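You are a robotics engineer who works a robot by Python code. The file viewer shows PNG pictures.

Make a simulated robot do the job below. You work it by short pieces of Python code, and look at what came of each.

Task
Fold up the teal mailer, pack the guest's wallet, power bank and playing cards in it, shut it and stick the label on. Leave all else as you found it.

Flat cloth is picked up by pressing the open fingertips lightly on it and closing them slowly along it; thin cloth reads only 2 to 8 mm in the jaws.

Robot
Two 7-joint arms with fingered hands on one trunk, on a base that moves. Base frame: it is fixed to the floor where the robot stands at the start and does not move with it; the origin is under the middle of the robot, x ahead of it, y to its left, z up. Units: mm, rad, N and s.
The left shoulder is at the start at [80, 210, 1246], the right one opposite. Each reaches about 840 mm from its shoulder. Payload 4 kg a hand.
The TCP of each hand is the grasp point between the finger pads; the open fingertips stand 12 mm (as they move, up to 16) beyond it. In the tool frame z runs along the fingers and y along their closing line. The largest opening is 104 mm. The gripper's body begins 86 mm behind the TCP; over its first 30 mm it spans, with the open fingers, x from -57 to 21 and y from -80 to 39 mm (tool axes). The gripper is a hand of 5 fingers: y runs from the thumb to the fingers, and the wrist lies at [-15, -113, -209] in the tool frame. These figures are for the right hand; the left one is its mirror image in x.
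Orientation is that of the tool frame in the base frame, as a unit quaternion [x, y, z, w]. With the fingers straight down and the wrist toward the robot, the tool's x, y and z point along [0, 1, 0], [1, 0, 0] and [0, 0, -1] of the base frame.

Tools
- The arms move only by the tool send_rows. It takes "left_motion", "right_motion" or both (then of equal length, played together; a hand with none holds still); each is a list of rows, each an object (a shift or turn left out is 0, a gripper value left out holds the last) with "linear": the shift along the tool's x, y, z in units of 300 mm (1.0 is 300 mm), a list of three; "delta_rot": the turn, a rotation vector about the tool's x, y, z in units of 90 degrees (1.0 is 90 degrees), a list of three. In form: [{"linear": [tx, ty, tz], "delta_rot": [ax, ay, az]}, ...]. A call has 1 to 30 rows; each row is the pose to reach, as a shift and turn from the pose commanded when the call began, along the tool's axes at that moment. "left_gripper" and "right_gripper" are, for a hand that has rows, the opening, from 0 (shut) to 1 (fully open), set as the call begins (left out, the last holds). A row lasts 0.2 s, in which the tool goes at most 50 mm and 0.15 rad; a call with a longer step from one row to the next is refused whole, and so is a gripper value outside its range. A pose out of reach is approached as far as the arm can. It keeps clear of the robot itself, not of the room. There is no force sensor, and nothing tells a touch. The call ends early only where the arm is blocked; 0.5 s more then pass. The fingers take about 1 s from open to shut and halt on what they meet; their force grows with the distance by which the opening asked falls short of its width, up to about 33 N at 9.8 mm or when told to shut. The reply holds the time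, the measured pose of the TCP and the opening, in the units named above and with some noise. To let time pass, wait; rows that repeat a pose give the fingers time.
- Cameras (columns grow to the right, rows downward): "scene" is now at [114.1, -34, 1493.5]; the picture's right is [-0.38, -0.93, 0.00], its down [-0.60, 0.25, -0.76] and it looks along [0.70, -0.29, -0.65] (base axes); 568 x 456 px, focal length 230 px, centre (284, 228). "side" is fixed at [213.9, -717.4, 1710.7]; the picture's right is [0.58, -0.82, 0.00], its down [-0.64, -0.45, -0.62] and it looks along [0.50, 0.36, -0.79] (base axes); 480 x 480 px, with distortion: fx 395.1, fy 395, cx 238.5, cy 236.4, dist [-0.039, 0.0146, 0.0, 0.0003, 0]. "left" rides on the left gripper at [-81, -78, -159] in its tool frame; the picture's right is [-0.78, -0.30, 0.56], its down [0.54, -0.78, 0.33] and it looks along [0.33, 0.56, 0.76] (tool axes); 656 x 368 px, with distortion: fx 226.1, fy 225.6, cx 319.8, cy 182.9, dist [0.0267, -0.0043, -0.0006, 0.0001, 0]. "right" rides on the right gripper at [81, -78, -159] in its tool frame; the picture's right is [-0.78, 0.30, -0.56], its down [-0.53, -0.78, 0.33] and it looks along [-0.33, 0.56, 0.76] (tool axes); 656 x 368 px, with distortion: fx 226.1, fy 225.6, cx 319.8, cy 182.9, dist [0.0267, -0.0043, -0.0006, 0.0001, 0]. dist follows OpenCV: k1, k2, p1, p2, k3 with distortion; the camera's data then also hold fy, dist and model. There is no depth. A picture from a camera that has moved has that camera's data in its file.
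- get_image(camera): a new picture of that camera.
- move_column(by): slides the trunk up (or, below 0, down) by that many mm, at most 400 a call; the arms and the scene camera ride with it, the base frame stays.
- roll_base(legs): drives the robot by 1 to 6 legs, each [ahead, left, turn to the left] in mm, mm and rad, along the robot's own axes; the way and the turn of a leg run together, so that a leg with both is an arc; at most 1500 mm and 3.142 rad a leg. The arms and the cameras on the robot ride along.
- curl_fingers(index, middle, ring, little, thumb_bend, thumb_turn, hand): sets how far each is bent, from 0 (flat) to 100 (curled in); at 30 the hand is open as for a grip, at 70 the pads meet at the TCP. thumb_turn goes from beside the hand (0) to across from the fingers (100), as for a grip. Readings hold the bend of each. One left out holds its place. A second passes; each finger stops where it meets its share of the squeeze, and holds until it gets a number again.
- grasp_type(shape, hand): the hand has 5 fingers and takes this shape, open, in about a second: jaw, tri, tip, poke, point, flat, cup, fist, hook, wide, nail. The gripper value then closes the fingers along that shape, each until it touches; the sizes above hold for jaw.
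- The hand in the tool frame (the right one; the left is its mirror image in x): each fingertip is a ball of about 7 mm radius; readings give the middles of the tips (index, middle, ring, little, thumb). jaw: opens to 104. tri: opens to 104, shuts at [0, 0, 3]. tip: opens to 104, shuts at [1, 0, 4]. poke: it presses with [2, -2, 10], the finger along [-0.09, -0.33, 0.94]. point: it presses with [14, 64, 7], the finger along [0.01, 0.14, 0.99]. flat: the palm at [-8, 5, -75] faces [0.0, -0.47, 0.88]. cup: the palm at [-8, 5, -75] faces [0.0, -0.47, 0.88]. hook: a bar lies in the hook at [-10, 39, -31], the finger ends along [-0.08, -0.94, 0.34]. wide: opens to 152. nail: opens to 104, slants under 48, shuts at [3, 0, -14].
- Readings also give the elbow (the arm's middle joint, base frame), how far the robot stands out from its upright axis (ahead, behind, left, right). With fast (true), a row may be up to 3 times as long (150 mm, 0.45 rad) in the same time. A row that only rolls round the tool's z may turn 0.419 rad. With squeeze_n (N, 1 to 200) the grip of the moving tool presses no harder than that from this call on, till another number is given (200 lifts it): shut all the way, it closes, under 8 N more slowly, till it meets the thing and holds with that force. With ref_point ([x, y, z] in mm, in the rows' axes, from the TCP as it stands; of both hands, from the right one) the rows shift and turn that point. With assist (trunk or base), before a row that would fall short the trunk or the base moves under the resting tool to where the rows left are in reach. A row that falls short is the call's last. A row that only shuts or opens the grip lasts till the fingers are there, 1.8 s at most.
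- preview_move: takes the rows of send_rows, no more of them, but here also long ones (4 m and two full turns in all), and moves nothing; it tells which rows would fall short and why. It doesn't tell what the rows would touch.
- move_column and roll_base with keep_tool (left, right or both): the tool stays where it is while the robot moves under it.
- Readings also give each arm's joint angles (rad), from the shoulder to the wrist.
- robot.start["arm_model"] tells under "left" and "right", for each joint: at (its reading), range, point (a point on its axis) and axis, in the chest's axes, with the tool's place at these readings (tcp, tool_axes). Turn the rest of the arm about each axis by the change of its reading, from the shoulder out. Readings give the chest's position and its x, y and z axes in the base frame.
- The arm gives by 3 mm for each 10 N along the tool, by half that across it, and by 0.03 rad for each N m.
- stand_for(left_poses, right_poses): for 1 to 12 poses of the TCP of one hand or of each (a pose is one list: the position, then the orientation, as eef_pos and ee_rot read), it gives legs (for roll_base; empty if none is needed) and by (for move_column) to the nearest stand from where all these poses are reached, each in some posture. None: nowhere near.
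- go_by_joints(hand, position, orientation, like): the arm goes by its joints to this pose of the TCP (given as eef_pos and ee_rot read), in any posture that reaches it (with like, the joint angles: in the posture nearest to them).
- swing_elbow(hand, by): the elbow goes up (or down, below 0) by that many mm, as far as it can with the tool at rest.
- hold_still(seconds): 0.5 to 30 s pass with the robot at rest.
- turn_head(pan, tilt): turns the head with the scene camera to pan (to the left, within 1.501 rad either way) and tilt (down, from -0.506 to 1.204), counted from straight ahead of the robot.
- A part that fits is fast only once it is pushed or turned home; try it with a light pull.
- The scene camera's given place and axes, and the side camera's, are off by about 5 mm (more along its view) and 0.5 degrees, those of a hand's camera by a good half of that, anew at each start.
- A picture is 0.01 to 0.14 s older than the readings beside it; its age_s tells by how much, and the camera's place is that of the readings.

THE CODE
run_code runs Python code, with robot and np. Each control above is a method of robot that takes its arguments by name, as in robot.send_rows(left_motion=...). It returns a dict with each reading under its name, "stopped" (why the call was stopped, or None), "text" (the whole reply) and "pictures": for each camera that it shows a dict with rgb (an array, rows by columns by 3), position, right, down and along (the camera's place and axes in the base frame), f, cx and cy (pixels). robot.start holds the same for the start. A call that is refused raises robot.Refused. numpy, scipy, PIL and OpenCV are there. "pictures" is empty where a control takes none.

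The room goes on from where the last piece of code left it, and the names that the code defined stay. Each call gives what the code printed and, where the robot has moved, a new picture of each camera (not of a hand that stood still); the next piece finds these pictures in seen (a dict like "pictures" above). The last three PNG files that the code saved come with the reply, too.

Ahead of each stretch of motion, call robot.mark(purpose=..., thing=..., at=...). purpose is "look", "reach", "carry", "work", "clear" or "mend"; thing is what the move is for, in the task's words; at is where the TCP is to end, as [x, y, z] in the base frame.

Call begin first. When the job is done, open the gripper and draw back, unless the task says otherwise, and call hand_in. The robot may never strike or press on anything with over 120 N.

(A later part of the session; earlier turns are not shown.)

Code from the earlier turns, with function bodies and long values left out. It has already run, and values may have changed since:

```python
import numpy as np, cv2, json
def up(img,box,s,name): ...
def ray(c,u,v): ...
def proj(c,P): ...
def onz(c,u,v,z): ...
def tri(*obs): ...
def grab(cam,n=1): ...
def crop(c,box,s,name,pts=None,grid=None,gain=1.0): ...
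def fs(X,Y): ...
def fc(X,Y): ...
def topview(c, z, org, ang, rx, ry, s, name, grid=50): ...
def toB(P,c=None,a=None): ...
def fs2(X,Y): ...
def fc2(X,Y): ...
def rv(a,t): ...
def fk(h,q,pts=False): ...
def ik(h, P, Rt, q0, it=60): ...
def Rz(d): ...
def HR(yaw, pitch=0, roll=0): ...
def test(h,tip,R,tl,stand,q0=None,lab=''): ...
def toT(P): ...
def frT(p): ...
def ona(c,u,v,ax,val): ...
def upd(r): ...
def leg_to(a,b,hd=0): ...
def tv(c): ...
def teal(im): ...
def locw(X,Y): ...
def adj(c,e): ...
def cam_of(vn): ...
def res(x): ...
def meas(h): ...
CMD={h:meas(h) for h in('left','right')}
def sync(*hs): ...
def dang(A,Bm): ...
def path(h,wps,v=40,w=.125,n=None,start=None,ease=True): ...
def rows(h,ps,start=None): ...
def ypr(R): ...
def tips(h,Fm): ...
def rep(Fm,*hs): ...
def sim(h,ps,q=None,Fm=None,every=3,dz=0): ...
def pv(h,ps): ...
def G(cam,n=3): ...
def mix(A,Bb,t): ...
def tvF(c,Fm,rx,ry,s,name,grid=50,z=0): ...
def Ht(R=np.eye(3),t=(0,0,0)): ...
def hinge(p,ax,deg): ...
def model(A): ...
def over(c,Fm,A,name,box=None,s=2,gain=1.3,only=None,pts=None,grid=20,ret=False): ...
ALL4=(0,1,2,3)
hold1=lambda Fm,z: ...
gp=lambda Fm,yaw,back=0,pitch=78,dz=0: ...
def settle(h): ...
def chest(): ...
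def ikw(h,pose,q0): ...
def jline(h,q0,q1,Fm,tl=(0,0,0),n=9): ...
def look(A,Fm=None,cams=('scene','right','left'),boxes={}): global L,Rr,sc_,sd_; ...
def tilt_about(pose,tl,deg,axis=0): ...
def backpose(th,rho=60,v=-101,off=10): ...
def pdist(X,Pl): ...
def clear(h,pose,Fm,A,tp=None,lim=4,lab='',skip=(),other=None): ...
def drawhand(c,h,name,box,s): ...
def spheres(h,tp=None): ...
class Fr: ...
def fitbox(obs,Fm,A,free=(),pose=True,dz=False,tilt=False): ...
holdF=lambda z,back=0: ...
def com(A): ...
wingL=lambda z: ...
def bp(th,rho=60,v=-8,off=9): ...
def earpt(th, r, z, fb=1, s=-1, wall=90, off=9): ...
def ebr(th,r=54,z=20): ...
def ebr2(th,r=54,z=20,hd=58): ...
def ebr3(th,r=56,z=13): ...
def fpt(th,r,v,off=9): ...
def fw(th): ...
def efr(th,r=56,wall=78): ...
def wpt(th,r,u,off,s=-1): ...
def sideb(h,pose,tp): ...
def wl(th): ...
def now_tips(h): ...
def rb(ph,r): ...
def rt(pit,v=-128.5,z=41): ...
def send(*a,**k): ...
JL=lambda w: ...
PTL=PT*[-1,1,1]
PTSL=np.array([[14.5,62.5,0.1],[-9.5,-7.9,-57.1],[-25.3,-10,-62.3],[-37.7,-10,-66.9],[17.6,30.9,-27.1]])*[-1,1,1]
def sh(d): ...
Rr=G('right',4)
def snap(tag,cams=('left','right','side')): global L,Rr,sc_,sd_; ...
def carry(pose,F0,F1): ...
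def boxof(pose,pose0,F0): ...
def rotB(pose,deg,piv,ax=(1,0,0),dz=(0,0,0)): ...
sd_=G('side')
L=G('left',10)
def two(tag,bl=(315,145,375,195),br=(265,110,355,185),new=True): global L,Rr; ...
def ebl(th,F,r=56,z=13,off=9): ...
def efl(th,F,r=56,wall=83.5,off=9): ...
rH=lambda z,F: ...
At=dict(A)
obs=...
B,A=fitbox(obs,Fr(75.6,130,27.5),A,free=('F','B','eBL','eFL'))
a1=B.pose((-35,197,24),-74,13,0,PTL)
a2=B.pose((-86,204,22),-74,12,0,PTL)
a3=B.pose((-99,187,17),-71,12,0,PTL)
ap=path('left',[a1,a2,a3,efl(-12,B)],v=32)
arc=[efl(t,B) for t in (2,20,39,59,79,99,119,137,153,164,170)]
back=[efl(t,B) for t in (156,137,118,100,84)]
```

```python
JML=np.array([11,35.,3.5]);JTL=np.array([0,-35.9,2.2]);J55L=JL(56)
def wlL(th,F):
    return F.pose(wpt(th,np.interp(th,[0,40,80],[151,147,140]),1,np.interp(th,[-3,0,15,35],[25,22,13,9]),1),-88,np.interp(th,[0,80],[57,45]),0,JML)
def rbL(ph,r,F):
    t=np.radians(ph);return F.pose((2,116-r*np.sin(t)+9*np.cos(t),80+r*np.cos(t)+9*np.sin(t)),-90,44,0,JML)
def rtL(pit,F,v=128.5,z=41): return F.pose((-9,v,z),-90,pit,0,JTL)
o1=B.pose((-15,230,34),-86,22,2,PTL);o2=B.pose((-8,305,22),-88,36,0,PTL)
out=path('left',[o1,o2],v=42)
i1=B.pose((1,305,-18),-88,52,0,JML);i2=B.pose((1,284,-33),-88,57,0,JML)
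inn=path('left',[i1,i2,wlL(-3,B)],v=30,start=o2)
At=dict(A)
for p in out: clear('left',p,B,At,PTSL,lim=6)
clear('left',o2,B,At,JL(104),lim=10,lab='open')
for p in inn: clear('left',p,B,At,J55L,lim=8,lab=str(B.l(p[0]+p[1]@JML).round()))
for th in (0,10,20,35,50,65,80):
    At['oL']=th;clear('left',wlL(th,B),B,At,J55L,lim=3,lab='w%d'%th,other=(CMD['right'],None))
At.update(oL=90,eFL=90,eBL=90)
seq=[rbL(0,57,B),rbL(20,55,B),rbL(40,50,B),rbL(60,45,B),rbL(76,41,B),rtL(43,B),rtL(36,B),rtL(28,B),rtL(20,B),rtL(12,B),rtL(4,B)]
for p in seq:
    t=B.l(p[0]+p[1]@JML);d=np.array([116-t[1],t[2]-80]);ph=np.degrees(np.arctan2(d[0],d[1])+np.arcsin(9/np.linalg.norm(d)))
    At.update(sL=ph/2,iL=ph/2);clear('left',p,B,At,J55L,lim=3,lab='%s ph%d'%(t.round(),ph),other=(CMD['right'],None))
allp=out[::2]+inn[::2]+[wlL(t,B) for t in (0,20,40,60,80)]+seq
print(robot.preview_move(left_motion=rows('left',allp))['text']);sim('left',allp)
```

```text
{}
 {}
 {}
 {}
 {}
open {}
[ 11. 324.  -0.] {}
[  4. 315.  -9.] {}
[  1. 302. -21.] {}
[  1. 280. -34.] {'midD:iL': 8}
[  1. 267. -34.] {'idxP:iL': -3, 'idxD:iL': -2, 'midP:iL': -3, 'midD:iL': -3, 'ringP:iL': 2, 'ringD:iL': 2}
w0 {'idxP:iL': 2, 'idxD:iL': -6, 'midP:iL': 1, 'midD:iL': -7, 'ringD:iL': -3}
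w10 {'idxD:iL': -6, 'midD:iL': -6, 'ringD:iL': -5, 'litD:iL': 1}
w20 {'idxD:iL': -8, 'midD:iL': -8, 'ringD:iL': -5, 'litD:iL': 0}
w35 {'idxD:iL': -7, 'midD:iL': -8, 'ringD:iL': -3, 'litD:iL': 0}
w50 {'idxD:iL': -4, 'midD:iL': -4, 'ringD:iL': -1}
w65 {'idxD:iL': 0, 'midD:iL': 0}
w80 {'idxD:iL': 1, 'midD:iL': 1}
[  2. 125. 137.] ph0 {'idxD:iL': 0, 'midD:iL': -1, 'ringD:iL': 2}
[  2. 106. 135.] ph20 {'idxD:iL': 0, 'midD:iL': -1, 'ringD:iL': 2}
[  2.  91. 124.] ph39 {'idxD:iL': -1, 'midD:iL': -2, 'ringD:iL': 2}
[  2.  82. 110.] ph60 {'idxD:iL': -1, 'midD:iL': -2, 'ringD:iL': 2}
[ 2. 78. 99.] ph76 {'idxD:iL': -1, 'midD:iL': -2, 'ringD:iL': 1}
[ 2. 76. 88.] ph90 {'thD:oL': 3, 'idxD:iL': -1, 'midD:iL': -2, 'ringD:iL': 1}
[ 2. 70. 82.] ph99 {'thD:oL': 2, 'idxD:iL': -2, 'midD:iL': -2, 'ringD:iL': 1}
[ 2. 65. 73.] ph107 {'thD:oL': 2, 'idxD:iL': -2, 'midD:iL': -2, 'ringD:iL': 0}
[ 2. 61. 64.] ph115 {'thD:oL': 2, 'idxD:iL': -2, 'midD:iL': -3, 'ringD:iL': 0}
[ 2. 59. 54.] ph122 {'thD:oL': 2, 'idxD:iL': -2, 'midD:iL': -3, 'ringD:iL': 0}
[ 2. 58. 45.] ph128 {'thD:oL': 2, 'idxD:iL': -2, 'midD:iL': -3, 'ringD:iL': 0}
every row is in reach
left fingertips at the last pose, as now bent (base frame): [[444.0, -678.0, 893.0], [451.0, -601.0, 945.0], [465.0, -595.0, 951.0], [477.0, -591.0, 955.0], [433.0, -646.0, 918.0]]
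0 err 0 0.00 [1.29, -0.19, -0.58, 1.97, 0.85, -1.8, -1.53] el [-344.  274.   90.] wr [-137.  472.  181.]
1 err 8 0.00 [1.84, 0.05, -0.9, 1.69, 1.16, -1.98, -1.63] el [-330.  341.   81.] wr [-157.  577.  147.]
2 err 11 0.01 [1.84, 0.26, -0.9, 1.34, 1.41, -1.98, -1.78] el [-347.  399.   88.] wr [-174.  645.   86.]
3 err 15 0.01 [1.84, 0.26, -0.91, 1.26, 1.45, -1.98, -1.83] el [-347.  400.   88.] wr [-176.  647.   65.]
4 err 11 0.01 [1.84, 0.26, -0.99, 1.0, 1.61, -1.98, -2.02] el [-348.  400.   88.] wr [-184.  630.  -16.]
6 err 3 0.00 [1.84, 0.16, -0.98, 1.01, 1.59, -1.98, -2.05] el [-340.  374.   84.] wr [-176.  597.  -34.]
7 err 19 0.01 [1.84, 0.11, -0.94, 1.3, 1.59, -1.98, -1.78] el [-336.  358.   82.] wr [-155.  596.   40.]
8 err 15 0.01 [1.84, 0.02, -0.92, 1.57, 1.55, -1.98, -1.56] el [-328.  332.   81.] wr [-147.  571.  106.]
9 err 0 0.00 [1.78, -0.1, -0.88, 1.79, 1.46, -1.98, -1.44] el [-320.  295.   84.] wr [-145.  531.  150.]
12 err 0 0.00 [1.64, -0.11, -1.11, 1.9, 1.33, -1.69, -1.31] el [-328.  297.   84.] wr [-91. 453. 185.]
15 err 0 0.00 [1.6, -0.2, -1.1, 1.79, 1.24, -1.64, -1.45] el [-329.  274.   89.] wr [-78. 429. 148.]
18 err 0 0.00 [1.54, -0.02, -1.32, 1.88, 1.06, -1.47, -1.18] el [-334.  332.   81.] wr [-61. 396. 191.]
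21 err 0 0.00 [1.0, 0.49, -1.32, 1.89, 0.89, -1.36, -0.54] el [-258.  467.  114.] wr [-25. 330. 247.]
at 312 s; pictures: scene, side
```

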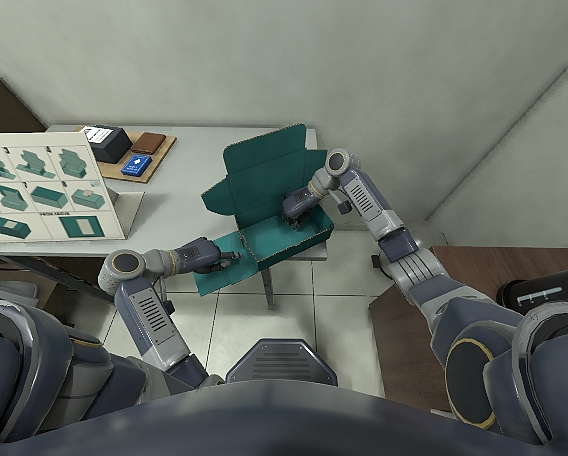

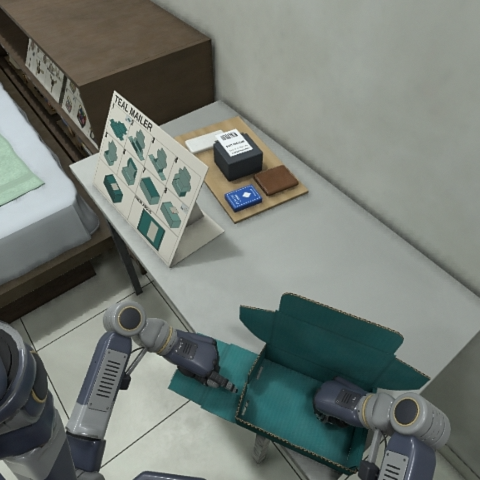

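```python
JOL=np.array([11,59,4.]);J104=JL(104)
def wlL(th,F):
    return F.pose(wpt(th,np.interp(th,[0,40,80],[149,146,139]),2,np.interp(th,[-3,0,15,35,60],[27,25,19,13,9]),1),np.interp(th,[0,30,80],[-73,-76,-87]),np.interp(th,[0,60],[38,43]),0,JOL)
o1=B.pose((-15,225,34),-80,20,2,PTL);o2=B.pose((-12,302,22),-73,30,0,PTL)
out=path('left',[o1,o2],v=42)
i1=B.pose((2,300,-12),-73,36,0,JOL);i2=B.pose((2,284,-32),-73,38,0,JOL)
inn=path('left',[i1,i2,wlL(-3,B)],v=26,start=o2)
At=dict(A)
clear('left',o2,B,At,J104,lim=10,lab='open')
for p in inn: clear('left',p,B,At,J104,lim=8,lab=str(B.l(p[0]+p[1]@JOL).round()))
for th in (0,10,20,35,50,65,80):
    At['oL']=th;clear('left',wlL(th,B),B,At,J104,lim=3,lab='w%d'%th,other=(CMD['right'],None))
allp=out[::2]+inn[::2]+[wlL(t,B) for t in (0,20,40,60,80)]+seq
sim('left',allp,every=1)
```

```text
open {}
[  8. 308.   8.] {}
[  3. 302.  -8.] {}
[  2. 292. -26.] {}
[  2. 275. -35.] {'idxP:iL': 5, 'idxD:iL': 6}
[  2. 265. -36.] {'idxP:iL': 0, 'idxD:iL': 0, 'midP:iL': 2, 'midD:iL': 3}
w0 {'idxP:iL': -5, 'idxD:iL': -4, 'midP:iL': 1, 'midD:iL': -2}
w10 {'idxP:iL': -1, 'idxD:iL': -3, 'midD:iL': 0}
w20 {'idxP:iL': 2, 'idxD:iL': -1, 'midD:iL': 1}
w35 {'idxD:iL': 0, 'midD:iL': 2}
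w50 {'idxD:iL': 1}
w65 {'idxD:iL': 0, 'midD:iL': 2}
w80 {'idxD:iL': 1, 'midD:iL': 1}
0 err 0 0.00 [1.28, -0.22, -0.58, 2.0, 0.82, -1.78, -1.52] el [-347.  267.   92.] wr [-140.  465.  184.]
1 err 0 0.00 [1.43, -0.12, -0.38, 1.87, 1.03, -1.97, -1.62] el [-328.  288.   86.] wr [-191.  545.  161.]
2 err 0 0.00 [0.29, -0.09, 0.92, 1.67, 1.22, -1.98, -1.71] el [-347.  315.   84.] wr [-242.  594.  116.]
3 err 0 0.00 [0.3, -0.12, 0.91, 1.62, 1.25, -1.95, -1.75] el [-354.  313.   85.] wr [-246.  593.   98.]
4 err 0 0.00 [0.28, -0.17, 0.85, 1.45, 1.33, -1.85, -1.9] el [-370.  310.   88.] wr [-249.  580.   40.]
5 err 0 0.00 [0.26, -0.23, 0.74, 1.45, 1.4, -1.72, -1.92] el [-389.  307.   92.] wr [-237.  558.   25.]
6 err 0 0.00 [0.26, -0.23, 0.74, 1.48, 1.41, -1.73, -1.89] el [-390.  307.   93.] wr [-237.  559.   35.]
7 err 0 0.00 [0.27, -0.22, 0.75, 1.65, 1.46, -1.82, -1.72] el [-387.  307.   92.] wr [-230.  563.   86.]
8 err 0 0.00 [0.25, -0.2, 0.71, 1.78, 1.5, -1.83, -1.56] el [-382.  310.   90.] wr [-207.  552.  129.]
9 err 0 0.00 [0.2, -0.16, 0.63, 1.86, 1.52, -1.79, -1.44] el [-374.  317.   88.] wr [-172.  529.  156.]
10 err 0 0.00 [0.12, -0.11, 0.54, 1.89, 1.48, -1.72, -1.36] el [-361.  325.   85.] wr [-133.  500.  172.]
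11 err 0 0.00 [0.06, -0.05, 0.46, 1.9, 1.45, -1.64, -1.29] el [-346.  331.   83.] wr [-100.  470.  187.]
12 err 0 0.00 [0.02, -0.05, 0.42, 1.9, 1.43, -1.56, -1.29] el [-347.  333.   83.] wr [-91. 453. 185.]
13 err 0 0.00 [-0.01, -0.06, 0.38, 1.87, 1.41, -1.5, -1.31] el [-351.  334.   83.] wr [-84. 439. 174.]
14 err 0 0.00 [-0.03, -0.07, 0.36, 1.83, 1.41, -1.45, -1.36] el [-354.  335.   83.] wr [-80. 431. 160.]
15 err 0 0.00 [-0.03, -0.08, 0.35, 1.79, 1.42, -1.43, -1.39] el [-357.  336.   84.] wr [-78. 429. 148.]
16 err 0 0.00 [-0.04, -0.08, 0.35, 1.78, 1.4, -1.41, -1.41] el [-358.  336.   84.] wr [-77. 425. 143.]
17 err 0 0.00 [-0.07, -0.05, 0.33, 1.83, 1.25, -1.42, -1.3] el [-349.  337.   83.] wr [-70. 413. 166.]
18 err 0 0.00 [-0.1, -0.0, 0.3, 1.88, 1.07, -1.46, -1.17] el [-335.  338.   81.] wr [-61. 396. 191.]
19 err 0 0.00 [-0.13, 0.05, 0.27, 1.91, 0.89, -1.51, -1.06] el [-317.  337.   81.] wr [-50. 376. 213.]
20 err 0 0.00 [-0.17, 0.12, 0.22, 1.91, 0.73, -1.58, -0.96] el [-298.  334.   81.] wr [-38. 354. 232.]
21 err 0 0.00 [-0.21, 0.19, 0.18, 1.89, 0.58, -1.66, -0.88] el [-278.  331.   83.] wr [-25. 330. 247.]
at 312 s; pictures: none, as the robot has not moved
```

```python
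o2=B.pose((-12,298,12),-75,30,0,PTL);o1=B.pose((-15,228,34),-80,20,2,PTL);o15=B.pose((-13,284,28),-76,27,0,PTL)
out=path('left',[o1,o15,o2],v=42)
inn=path('left',[i1,i2,wlL(-3,B)],v=26,start=o2)
for p in out: clear('left',p,B,A,PTSL,lim=6)
clear('left',o2,B,A,J104,lim=10,lab='open')
t=robot.preview_move(left_motion=rows('left',out+inn+[wlL(t,B) for t in range(0,81,10)]))['text'];print(t)
assert 'every row is in reach' in t
robot.mark(purpose='reach',thing='left side wall of the teal mailer',at=inn[-1][0].tolist())
send(left=out);rep(B,'left')
upd(robot.grasp_type(shape='jaw',hand='left'))
send(left=inn,squeeze_n=200)
rep(B)
look(A,B,cams=('left','scene','side'),boxes={'side':((100,240,480,480),2.8),'scene':((100,120,360,340),4)})
```

```text
{}
 {}
 {}
 {}
 {}
open {}
every row is in reach
left fingertips at the last pose, as now bent (base frame): [[419.0, -561.0, 982.0], [418.0, -468.0, 976.0], [431.0, -459.0, 979.0], [442.0, -452.0, 981.0], [405.0, -522.0, 980.0]]
left tcp [-11.4 353.1 -18.8] ypr [-74.9  30.2   0.1] dev [ 0.9 -0.9 -0.1] 0.004 w 0.1 [28.0, 100.0, 100.0, 100.0, 99.0, 88.0] 
   tips [[-9.4, 296.7, 12.2], [-11.1, 389.6, 27.3], [3.5, 397.8, 30.7], [12.6, 403.7, 33.4], [-24.1, 335.3, 19.8]] 
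   q [0.698, -0.049, 0.532, 1.625, 1.155, -2.018, -1.759] elbow [-330.1  312.7   82.2]
left tcp [-22.2 307.4 -69.2] ypr [-72.8  38.1   0. ] dev [ 0.7 -1.1  0.2] 0.005 w 101.1 [31.0, 30.0, 30.0, 30.0, 30.0, 97.0] 
   tips [[-13.7, 260.7, -35.1], [2.6, 263.8, -36.1], [16.6, 269.9, -33.0], [28.7, 287.9, -19.5], [-35.9, 351.9, -108.2]] 
   q [0.667, -0.173, 0.443, 1.443, 1.295, -1.813, -1.944] elbow [-364.   290.6   90. ]
right tcp [  3.4 -48.6  12.1] ypr [77.3  0.1 -0.2] dev [ 0.7 -1.7  8.6] 0.005 w 0.1 [71.0, 73.0, 71.0, 71.0, 73.0, 100.0] 
   tips [[-1.5, -46.9, 8.5], [13.5, -52.5, 9.8], [32.2, -52.1, 12.2], [45.9, -51.9, 24.2], [4.5, -52.6, 10.6]] 
   q [0.29, 0.787, -0.803, 1.134, 1.178, -1.587, -1.351] elbow [-118.7 -152.3  158.4]
at 317 s; pictures: scene, left, side, a.png, b.png, c.png
```

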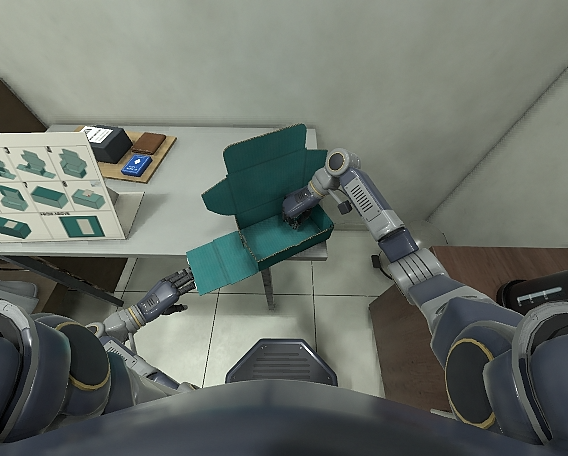

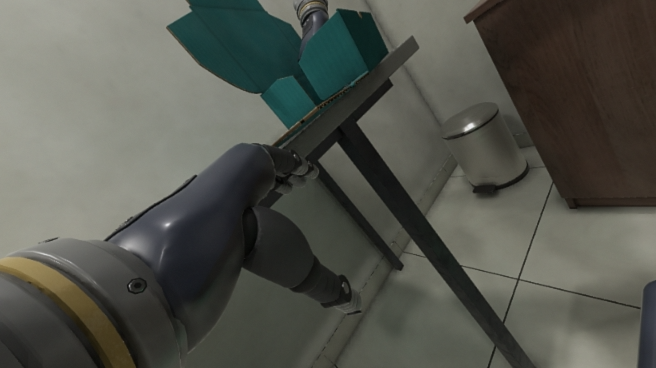

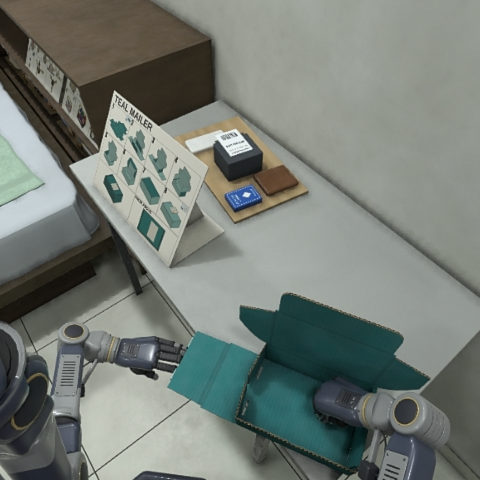

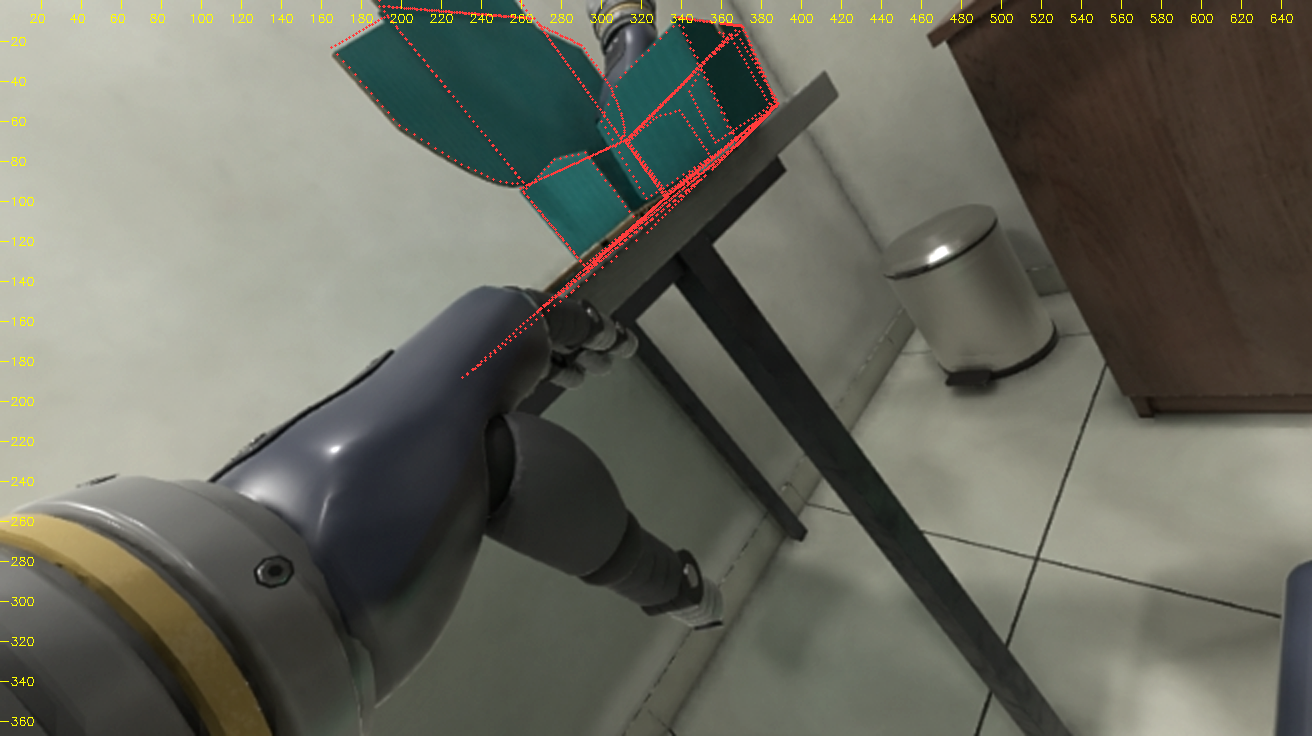

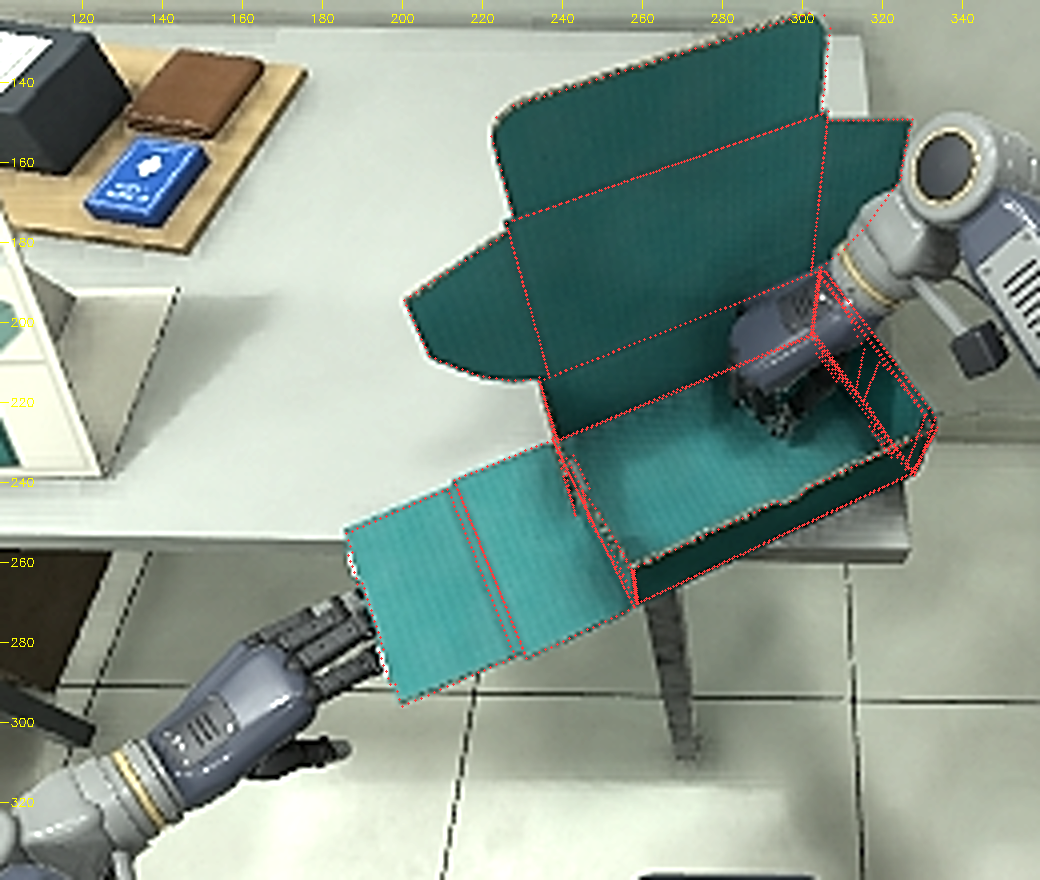

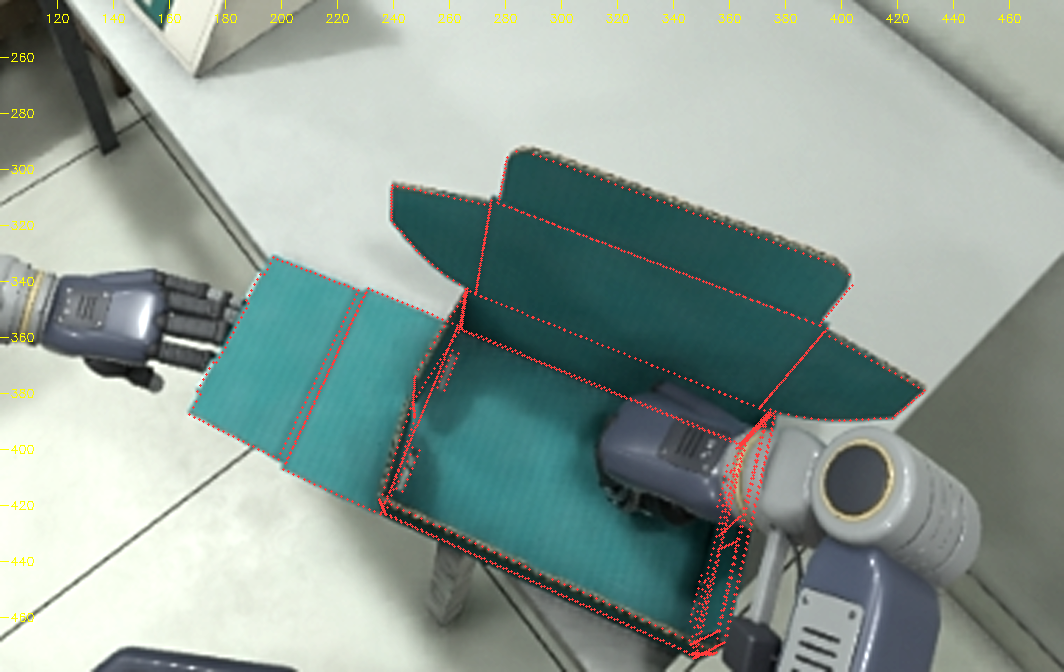

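```python
lift=[wlL(t,B) for t in (3,11,21,32,43,54,65,75,83,88)]
robot.mark(purpose='work',thing='left side wall of the teal mailer',at=lift[-1][0].tolist())
send(left=lift)
rep(B)
A.update(oL=80,sL=8,iL=8,eFL=88,eBL=88)
look(A,B,cams=('left','right','side'),boxes={'side':((130,240,480,480),3)})
```

```text
left tcp [ -9.6 176.4 100.4] ypr [-87.2  43.1  -0.1] dev [ 1.8 -0.2  0.6] 0.004 w 101.4 [31.0, 30.0, 30.0, 30.0, 30.0, 97.0] 
   tips [[-13.1, 132.1, 138.4], [3.5, 131.1, 137.5], [18.6, 133.8, 140.4], [34.7, 149.2, 152.7], [-11.8, 219.4, 57.5]] 
   q [0.457, -0.101, 0.164, 1.913, 1.44, -1.689, -1.344] elbow [-357.7  314.    89.3]
right tcp [  3.4 -48.6  12.1] ypr [77.3  0.1 -0.2] dev [ 0.7 -1.7  8.6] 0.005 w 0.1 [71.0, 73.0, 71.0, 71.0, 73.0, 100.0] 
   tips [[-1.5, -46.9, 8.5], [13.5, -52.5, 9.8], [32.2, -52.1, 12.2], [45.9, -51.9, 24.2], [4.3, -52.2, 10.0]] 
   q [0.29, 0.787, -0.803, 1.136, 1.178, -1.587, -1.351] elbow [-118.7 -152.3  158.4]
at 319 s; pictures: scene, left, side, a.png, b.png, c.png
```

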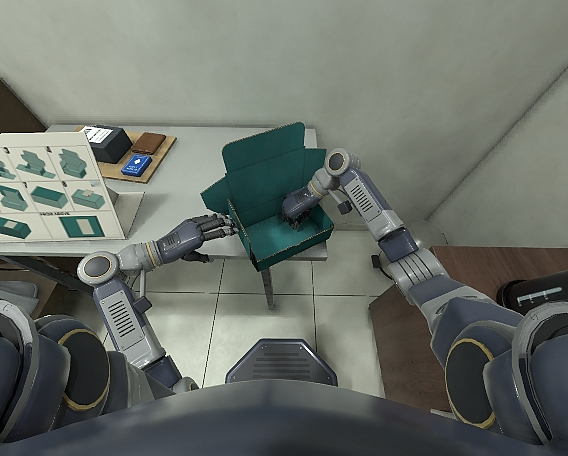

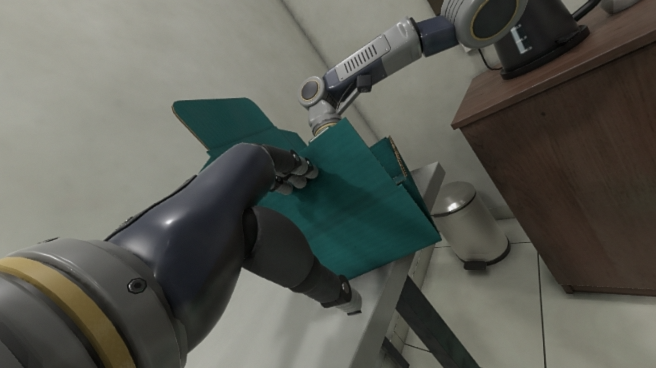

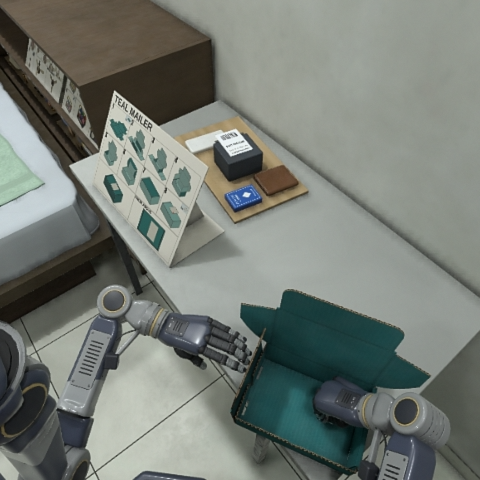

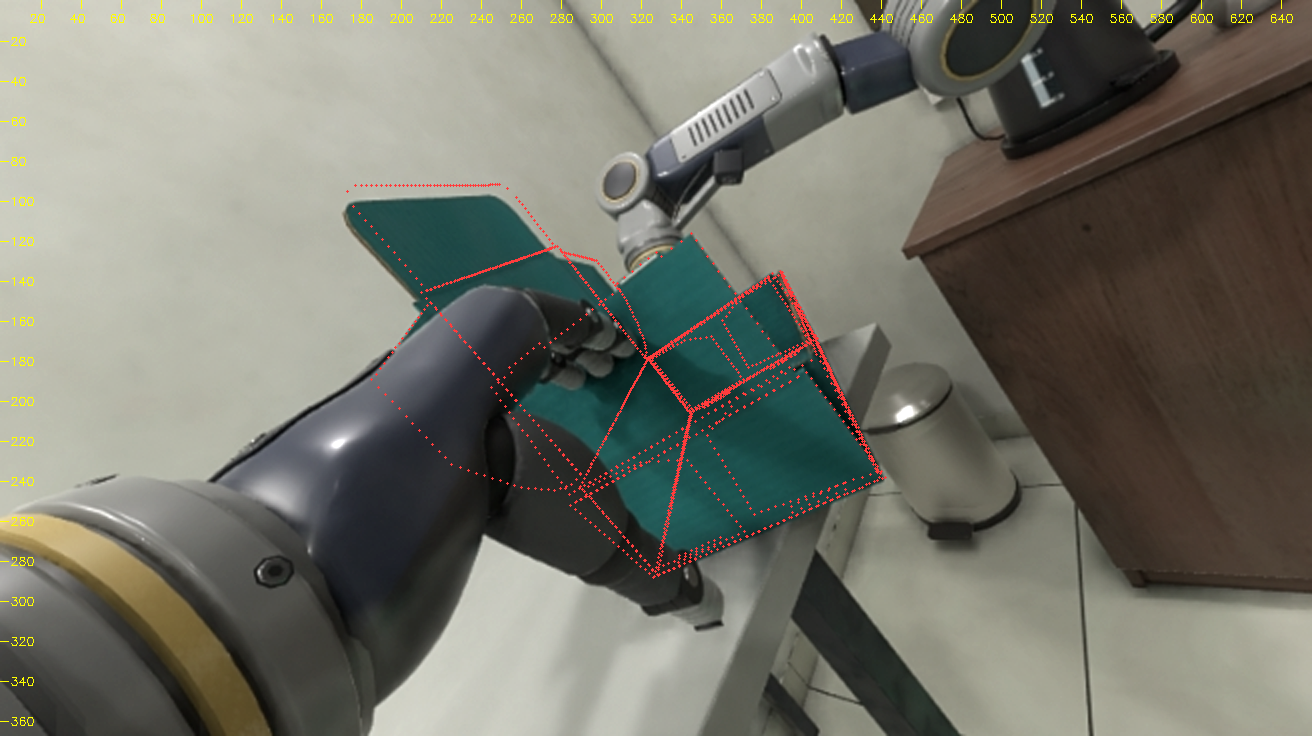

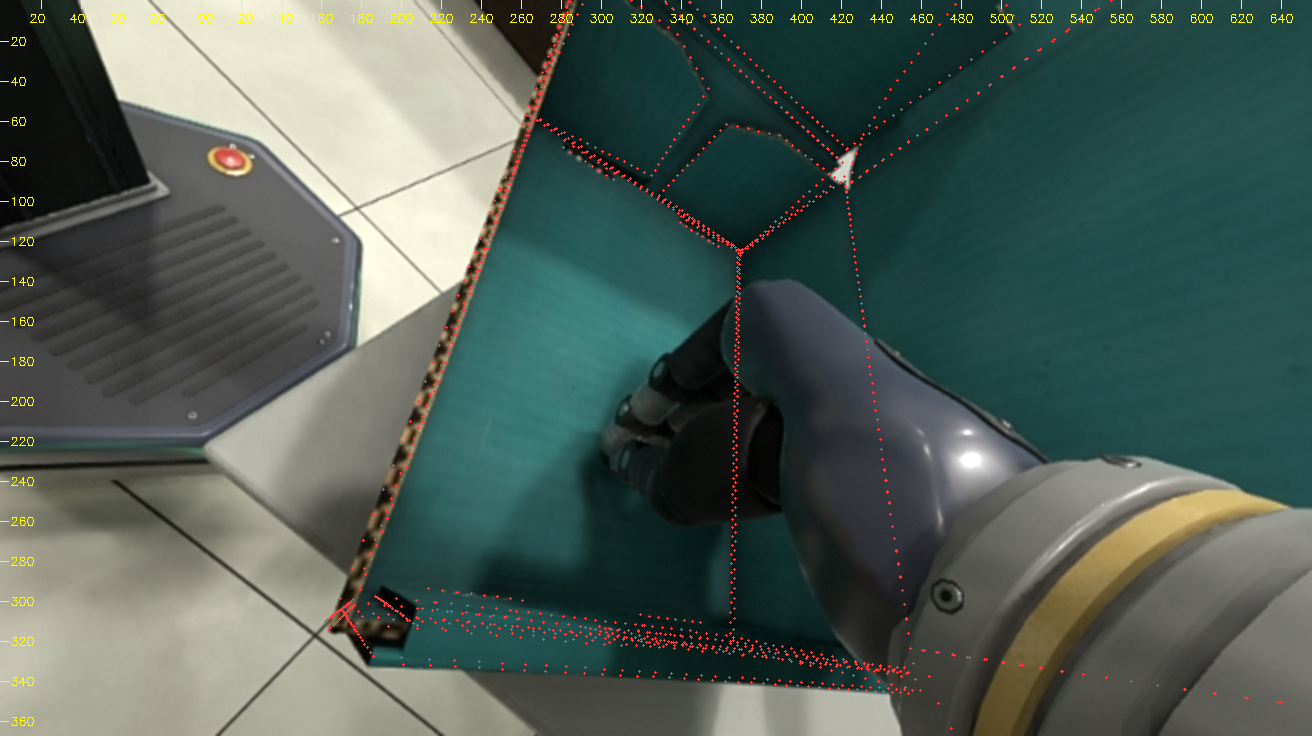

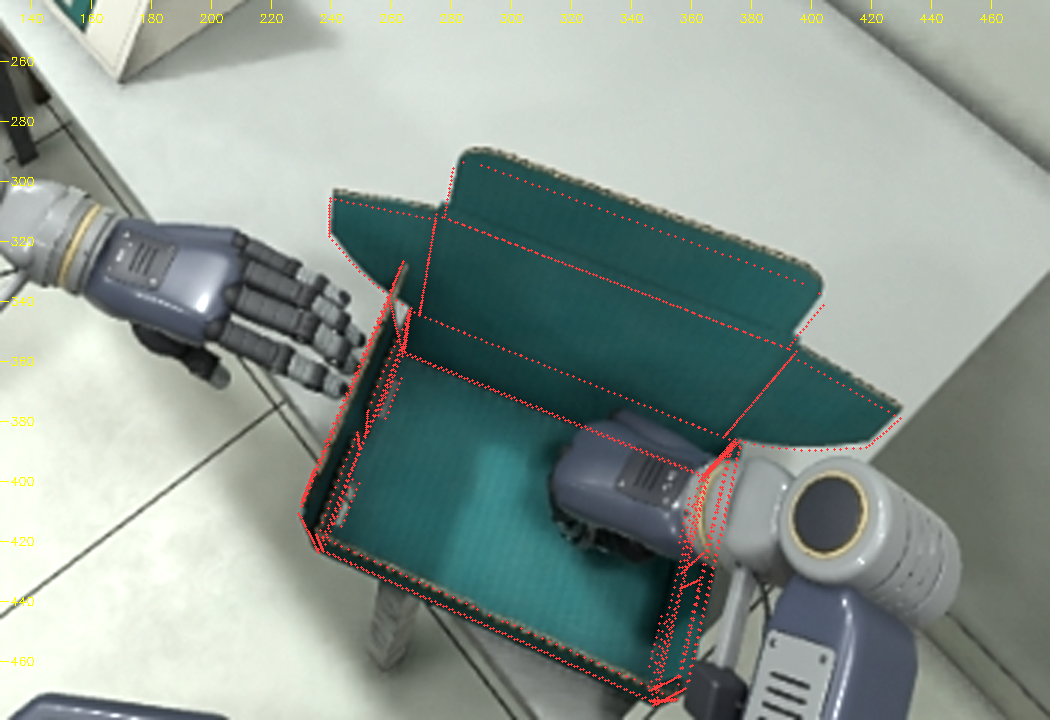

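```python
m0=B.pose((2,137,129),-88,44,0,JML)
seq=[m0,rbL(3,57,B),rbL(22,55,B),rbL(42,50,B),rbL(61,45,B),rbL(77,41,B),rtL(43,B),rtL(36,B),rtL(28,B),rtL(20,B),rtL(12,B),rtL(4,B)]
send(left=seq,lg=56/104)
rep(B)
A.update(oL=88,sL=65,iL=65,eFL=90,eBL=90,B=88)
look(A,B,cams=('left','right','side'),boxes={'side':((130,240,480,480),3)})
```

```text
left tcp [-7.1 90.8 46.4] ypr [-90.2   4.2  -0.2] dev [ 1.9 -2.1  0.7] 0.006 w 56.3 [49.0, 49.0, 48.0, 49.0, 48.0, 100.0] 
   tips [[-13.0, 55.6, 45.2], [4.6, 55.4, 45.4], [20.4, 55.0, 47.8], [35.4, 55.4, 61.4], [-6.7, 126.6, 40.8]] 
   q [0.113, 0.192, -0.183, 1.895, 0.632, -1.634, -0.826] elbow [-274.6  349.4   86.3]
right tcp [  7.4 -48.4  10.6] ypr [77.2  0.2 -0.5] dev [ 4.7 -1.4  7.1] 0.009 w 0.1 [71.0, 72.0, 71.0, 71.0, 72.0, 100.0] 
   tips [[-2.1, -47.1, 7.6], [16.6, -50.5, 8.9], [36.3, -51.9, 10.8], [49.8, -51.8, 22.9], [7.8, -49.6, 9.4]] 
   q [0.288, 0.787, -0.803, 1.136, 1.18, -1.58, -1.351] elbow [-118.7 -152.3  158.4]
at 322 s; pictures: scene, right, left, side, a.png, b.png, c.png
```

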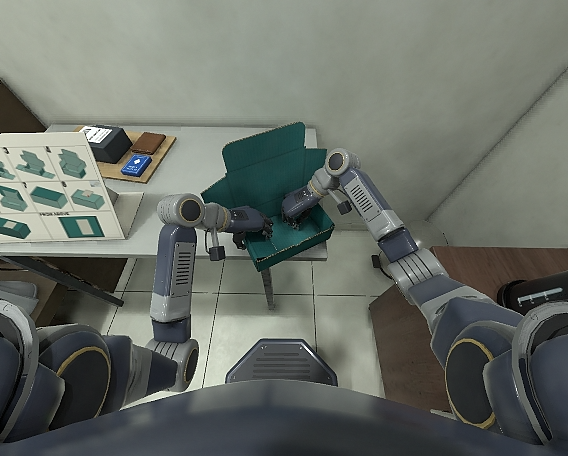

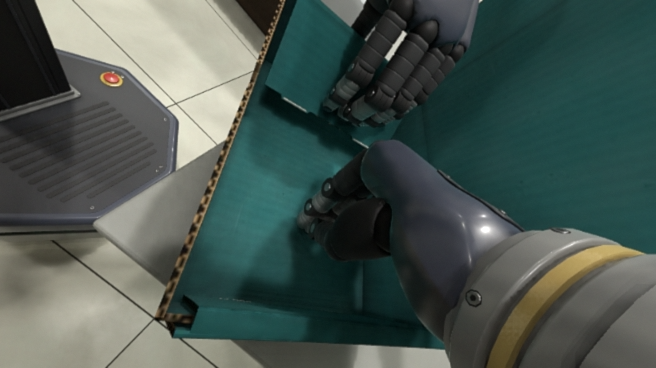

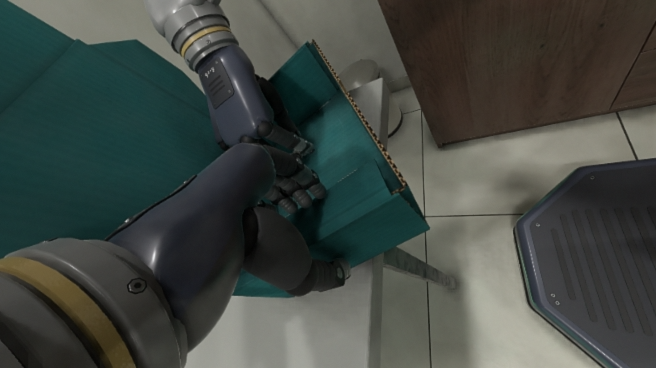

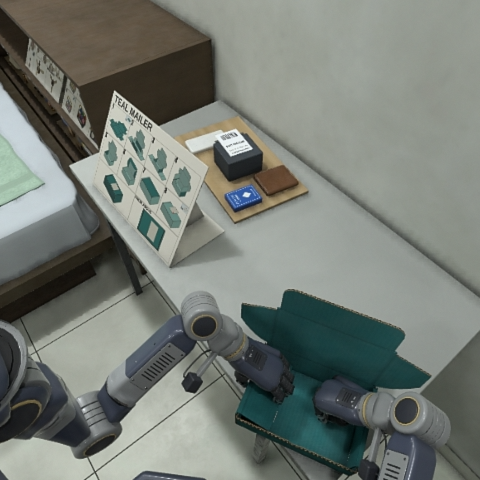

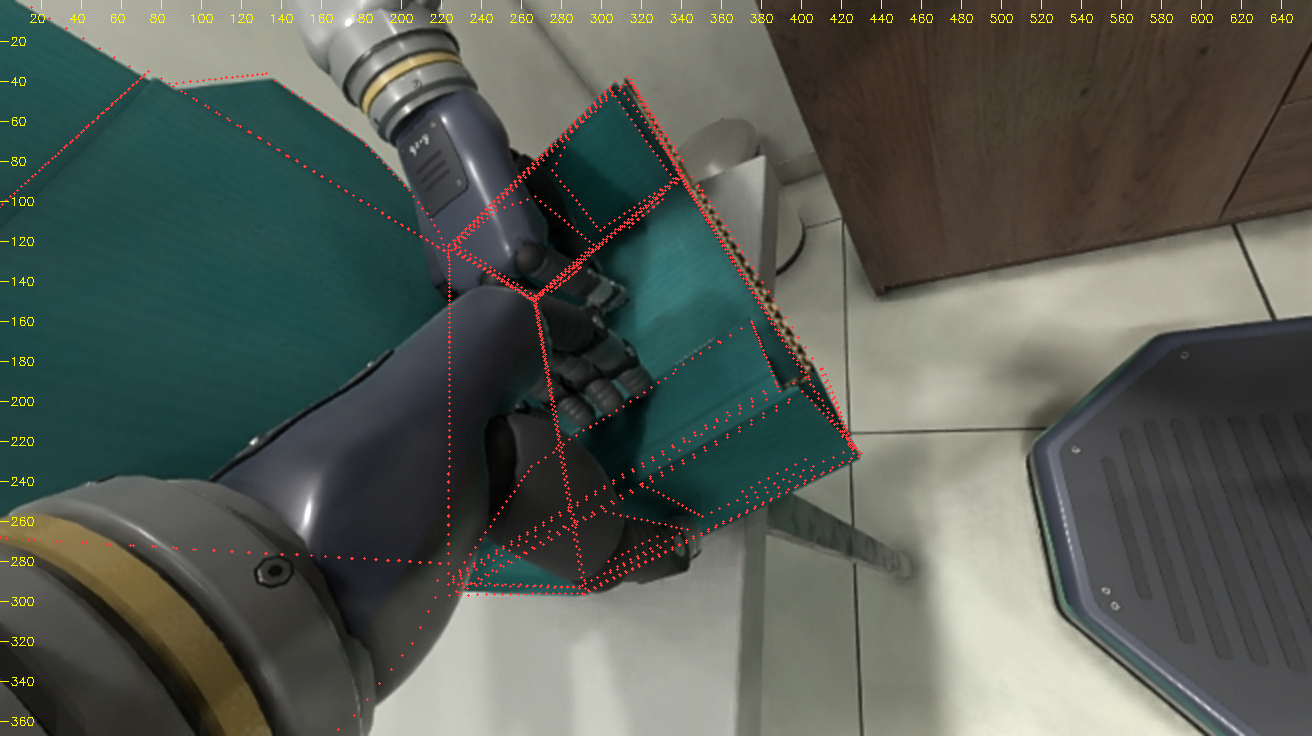

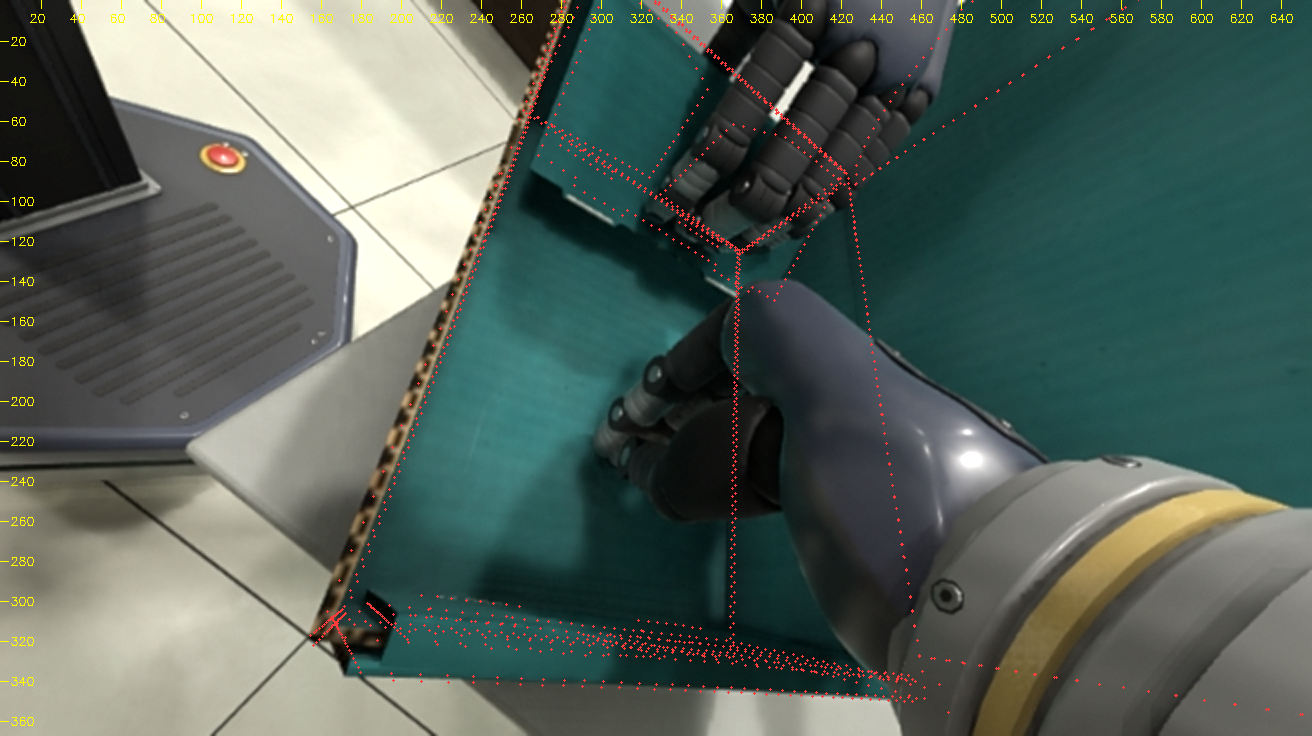

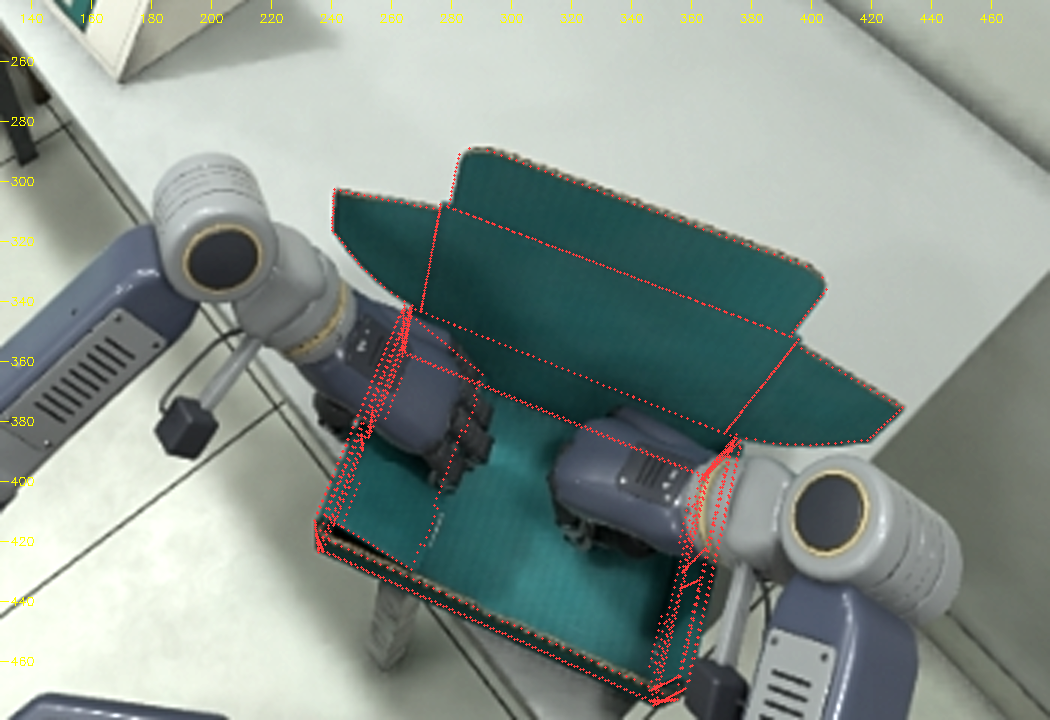

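```python
c1=B.pose((-9,106,33),-91,2,0);c2=B.pose((-9,106,17),-91,0,0);c3=B.pose((-9,115.5,15.5),-92,6,0)
send(left=path('left',[c1],n=3,ease=False)+path('left',[c2],n=2,start=c1,ease=False),lg=30/104)
rep(B,'left')
send(left=path('left',[c3],n=4,ease=False)+[c3]*5,lg=0)
rep(B)
A.update(oL=89,sL=80,iL=100)
snap('Lpinch');Rr=G('right',10)
over(Rr,B,None,'a.png',box=(255,20,365,120),s=9,grid=10,gain=2)
over(L,B,A,'b.png',box=(230,80,450,300),s=4.5,grid=10,gain=1.6)
over(sd_,B,A,'c.png',box=(200,270,480,480),s=3.5)
```

```text
left tcp [ -9.2 105.6  19.2] ypr [-90.8   0.3  -0.1] dev [-0.2 -0.4  2.2] 0.007 w 35.8 [57.0, 56.0, 55.0, 59.0, 58.0, 100.0] 
   tips [[-15.7, 81.0, 16.1], [1.2, 79.6, 16.2], [19.0, 78.4, 19.4], [33.3, 80.7, 32.1], [-10.1, 125.3, 16.9]] 
   q [0.12, 0.157, -0.19, 1.857, 0.576, -1.621, -0.883] elbow [-286.2  349.8   79.6]
left tcp [ -8.2 114.7  16.3] ypr [-92.    5.8  -0.2] dev [ 0.8 -0.8  0.8] 0.004 w 11.2 [67.0, 68.0, 67.0, 68.0, 67.0, 100.0] 
   tips [[-15.0, 102.7, 15.2], [2.3, 101.6, 14.5], [17.8, 100.9, 18.6], [34.4, 103.1, 29.4], [-9.0, 122.0, 14.8]] 
   q [0.176, 0.094, -0.138, 1.869, 0.688, -1.597, -1.007] elbow [-305.6  341.9   81.6]
right tcp [  2.9 -44.3  10.6] ypr [77.4  0.1 -0.5] dev [0.1 2.6 7.1] 0.009 w 0.1 [72.0, 72.0, 71.0, 71.0, 76.0, 100.0] 
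   tips [[-2.9, -44.6, 8.6], [14.0, -45.2, 8.5], [31.7, -47.8, 10.8], [45.3, -47.6, 22.8], [5.1, -39.2, 11.5]] 
   q [0.291, 0.782, -0.805, 1.141, 1.176, -1.581, -1.351] elbow [-117.2 -147.   159.9]
at 326 s; pictures: scene, right, left, side, a.png, b.png, c.png
```

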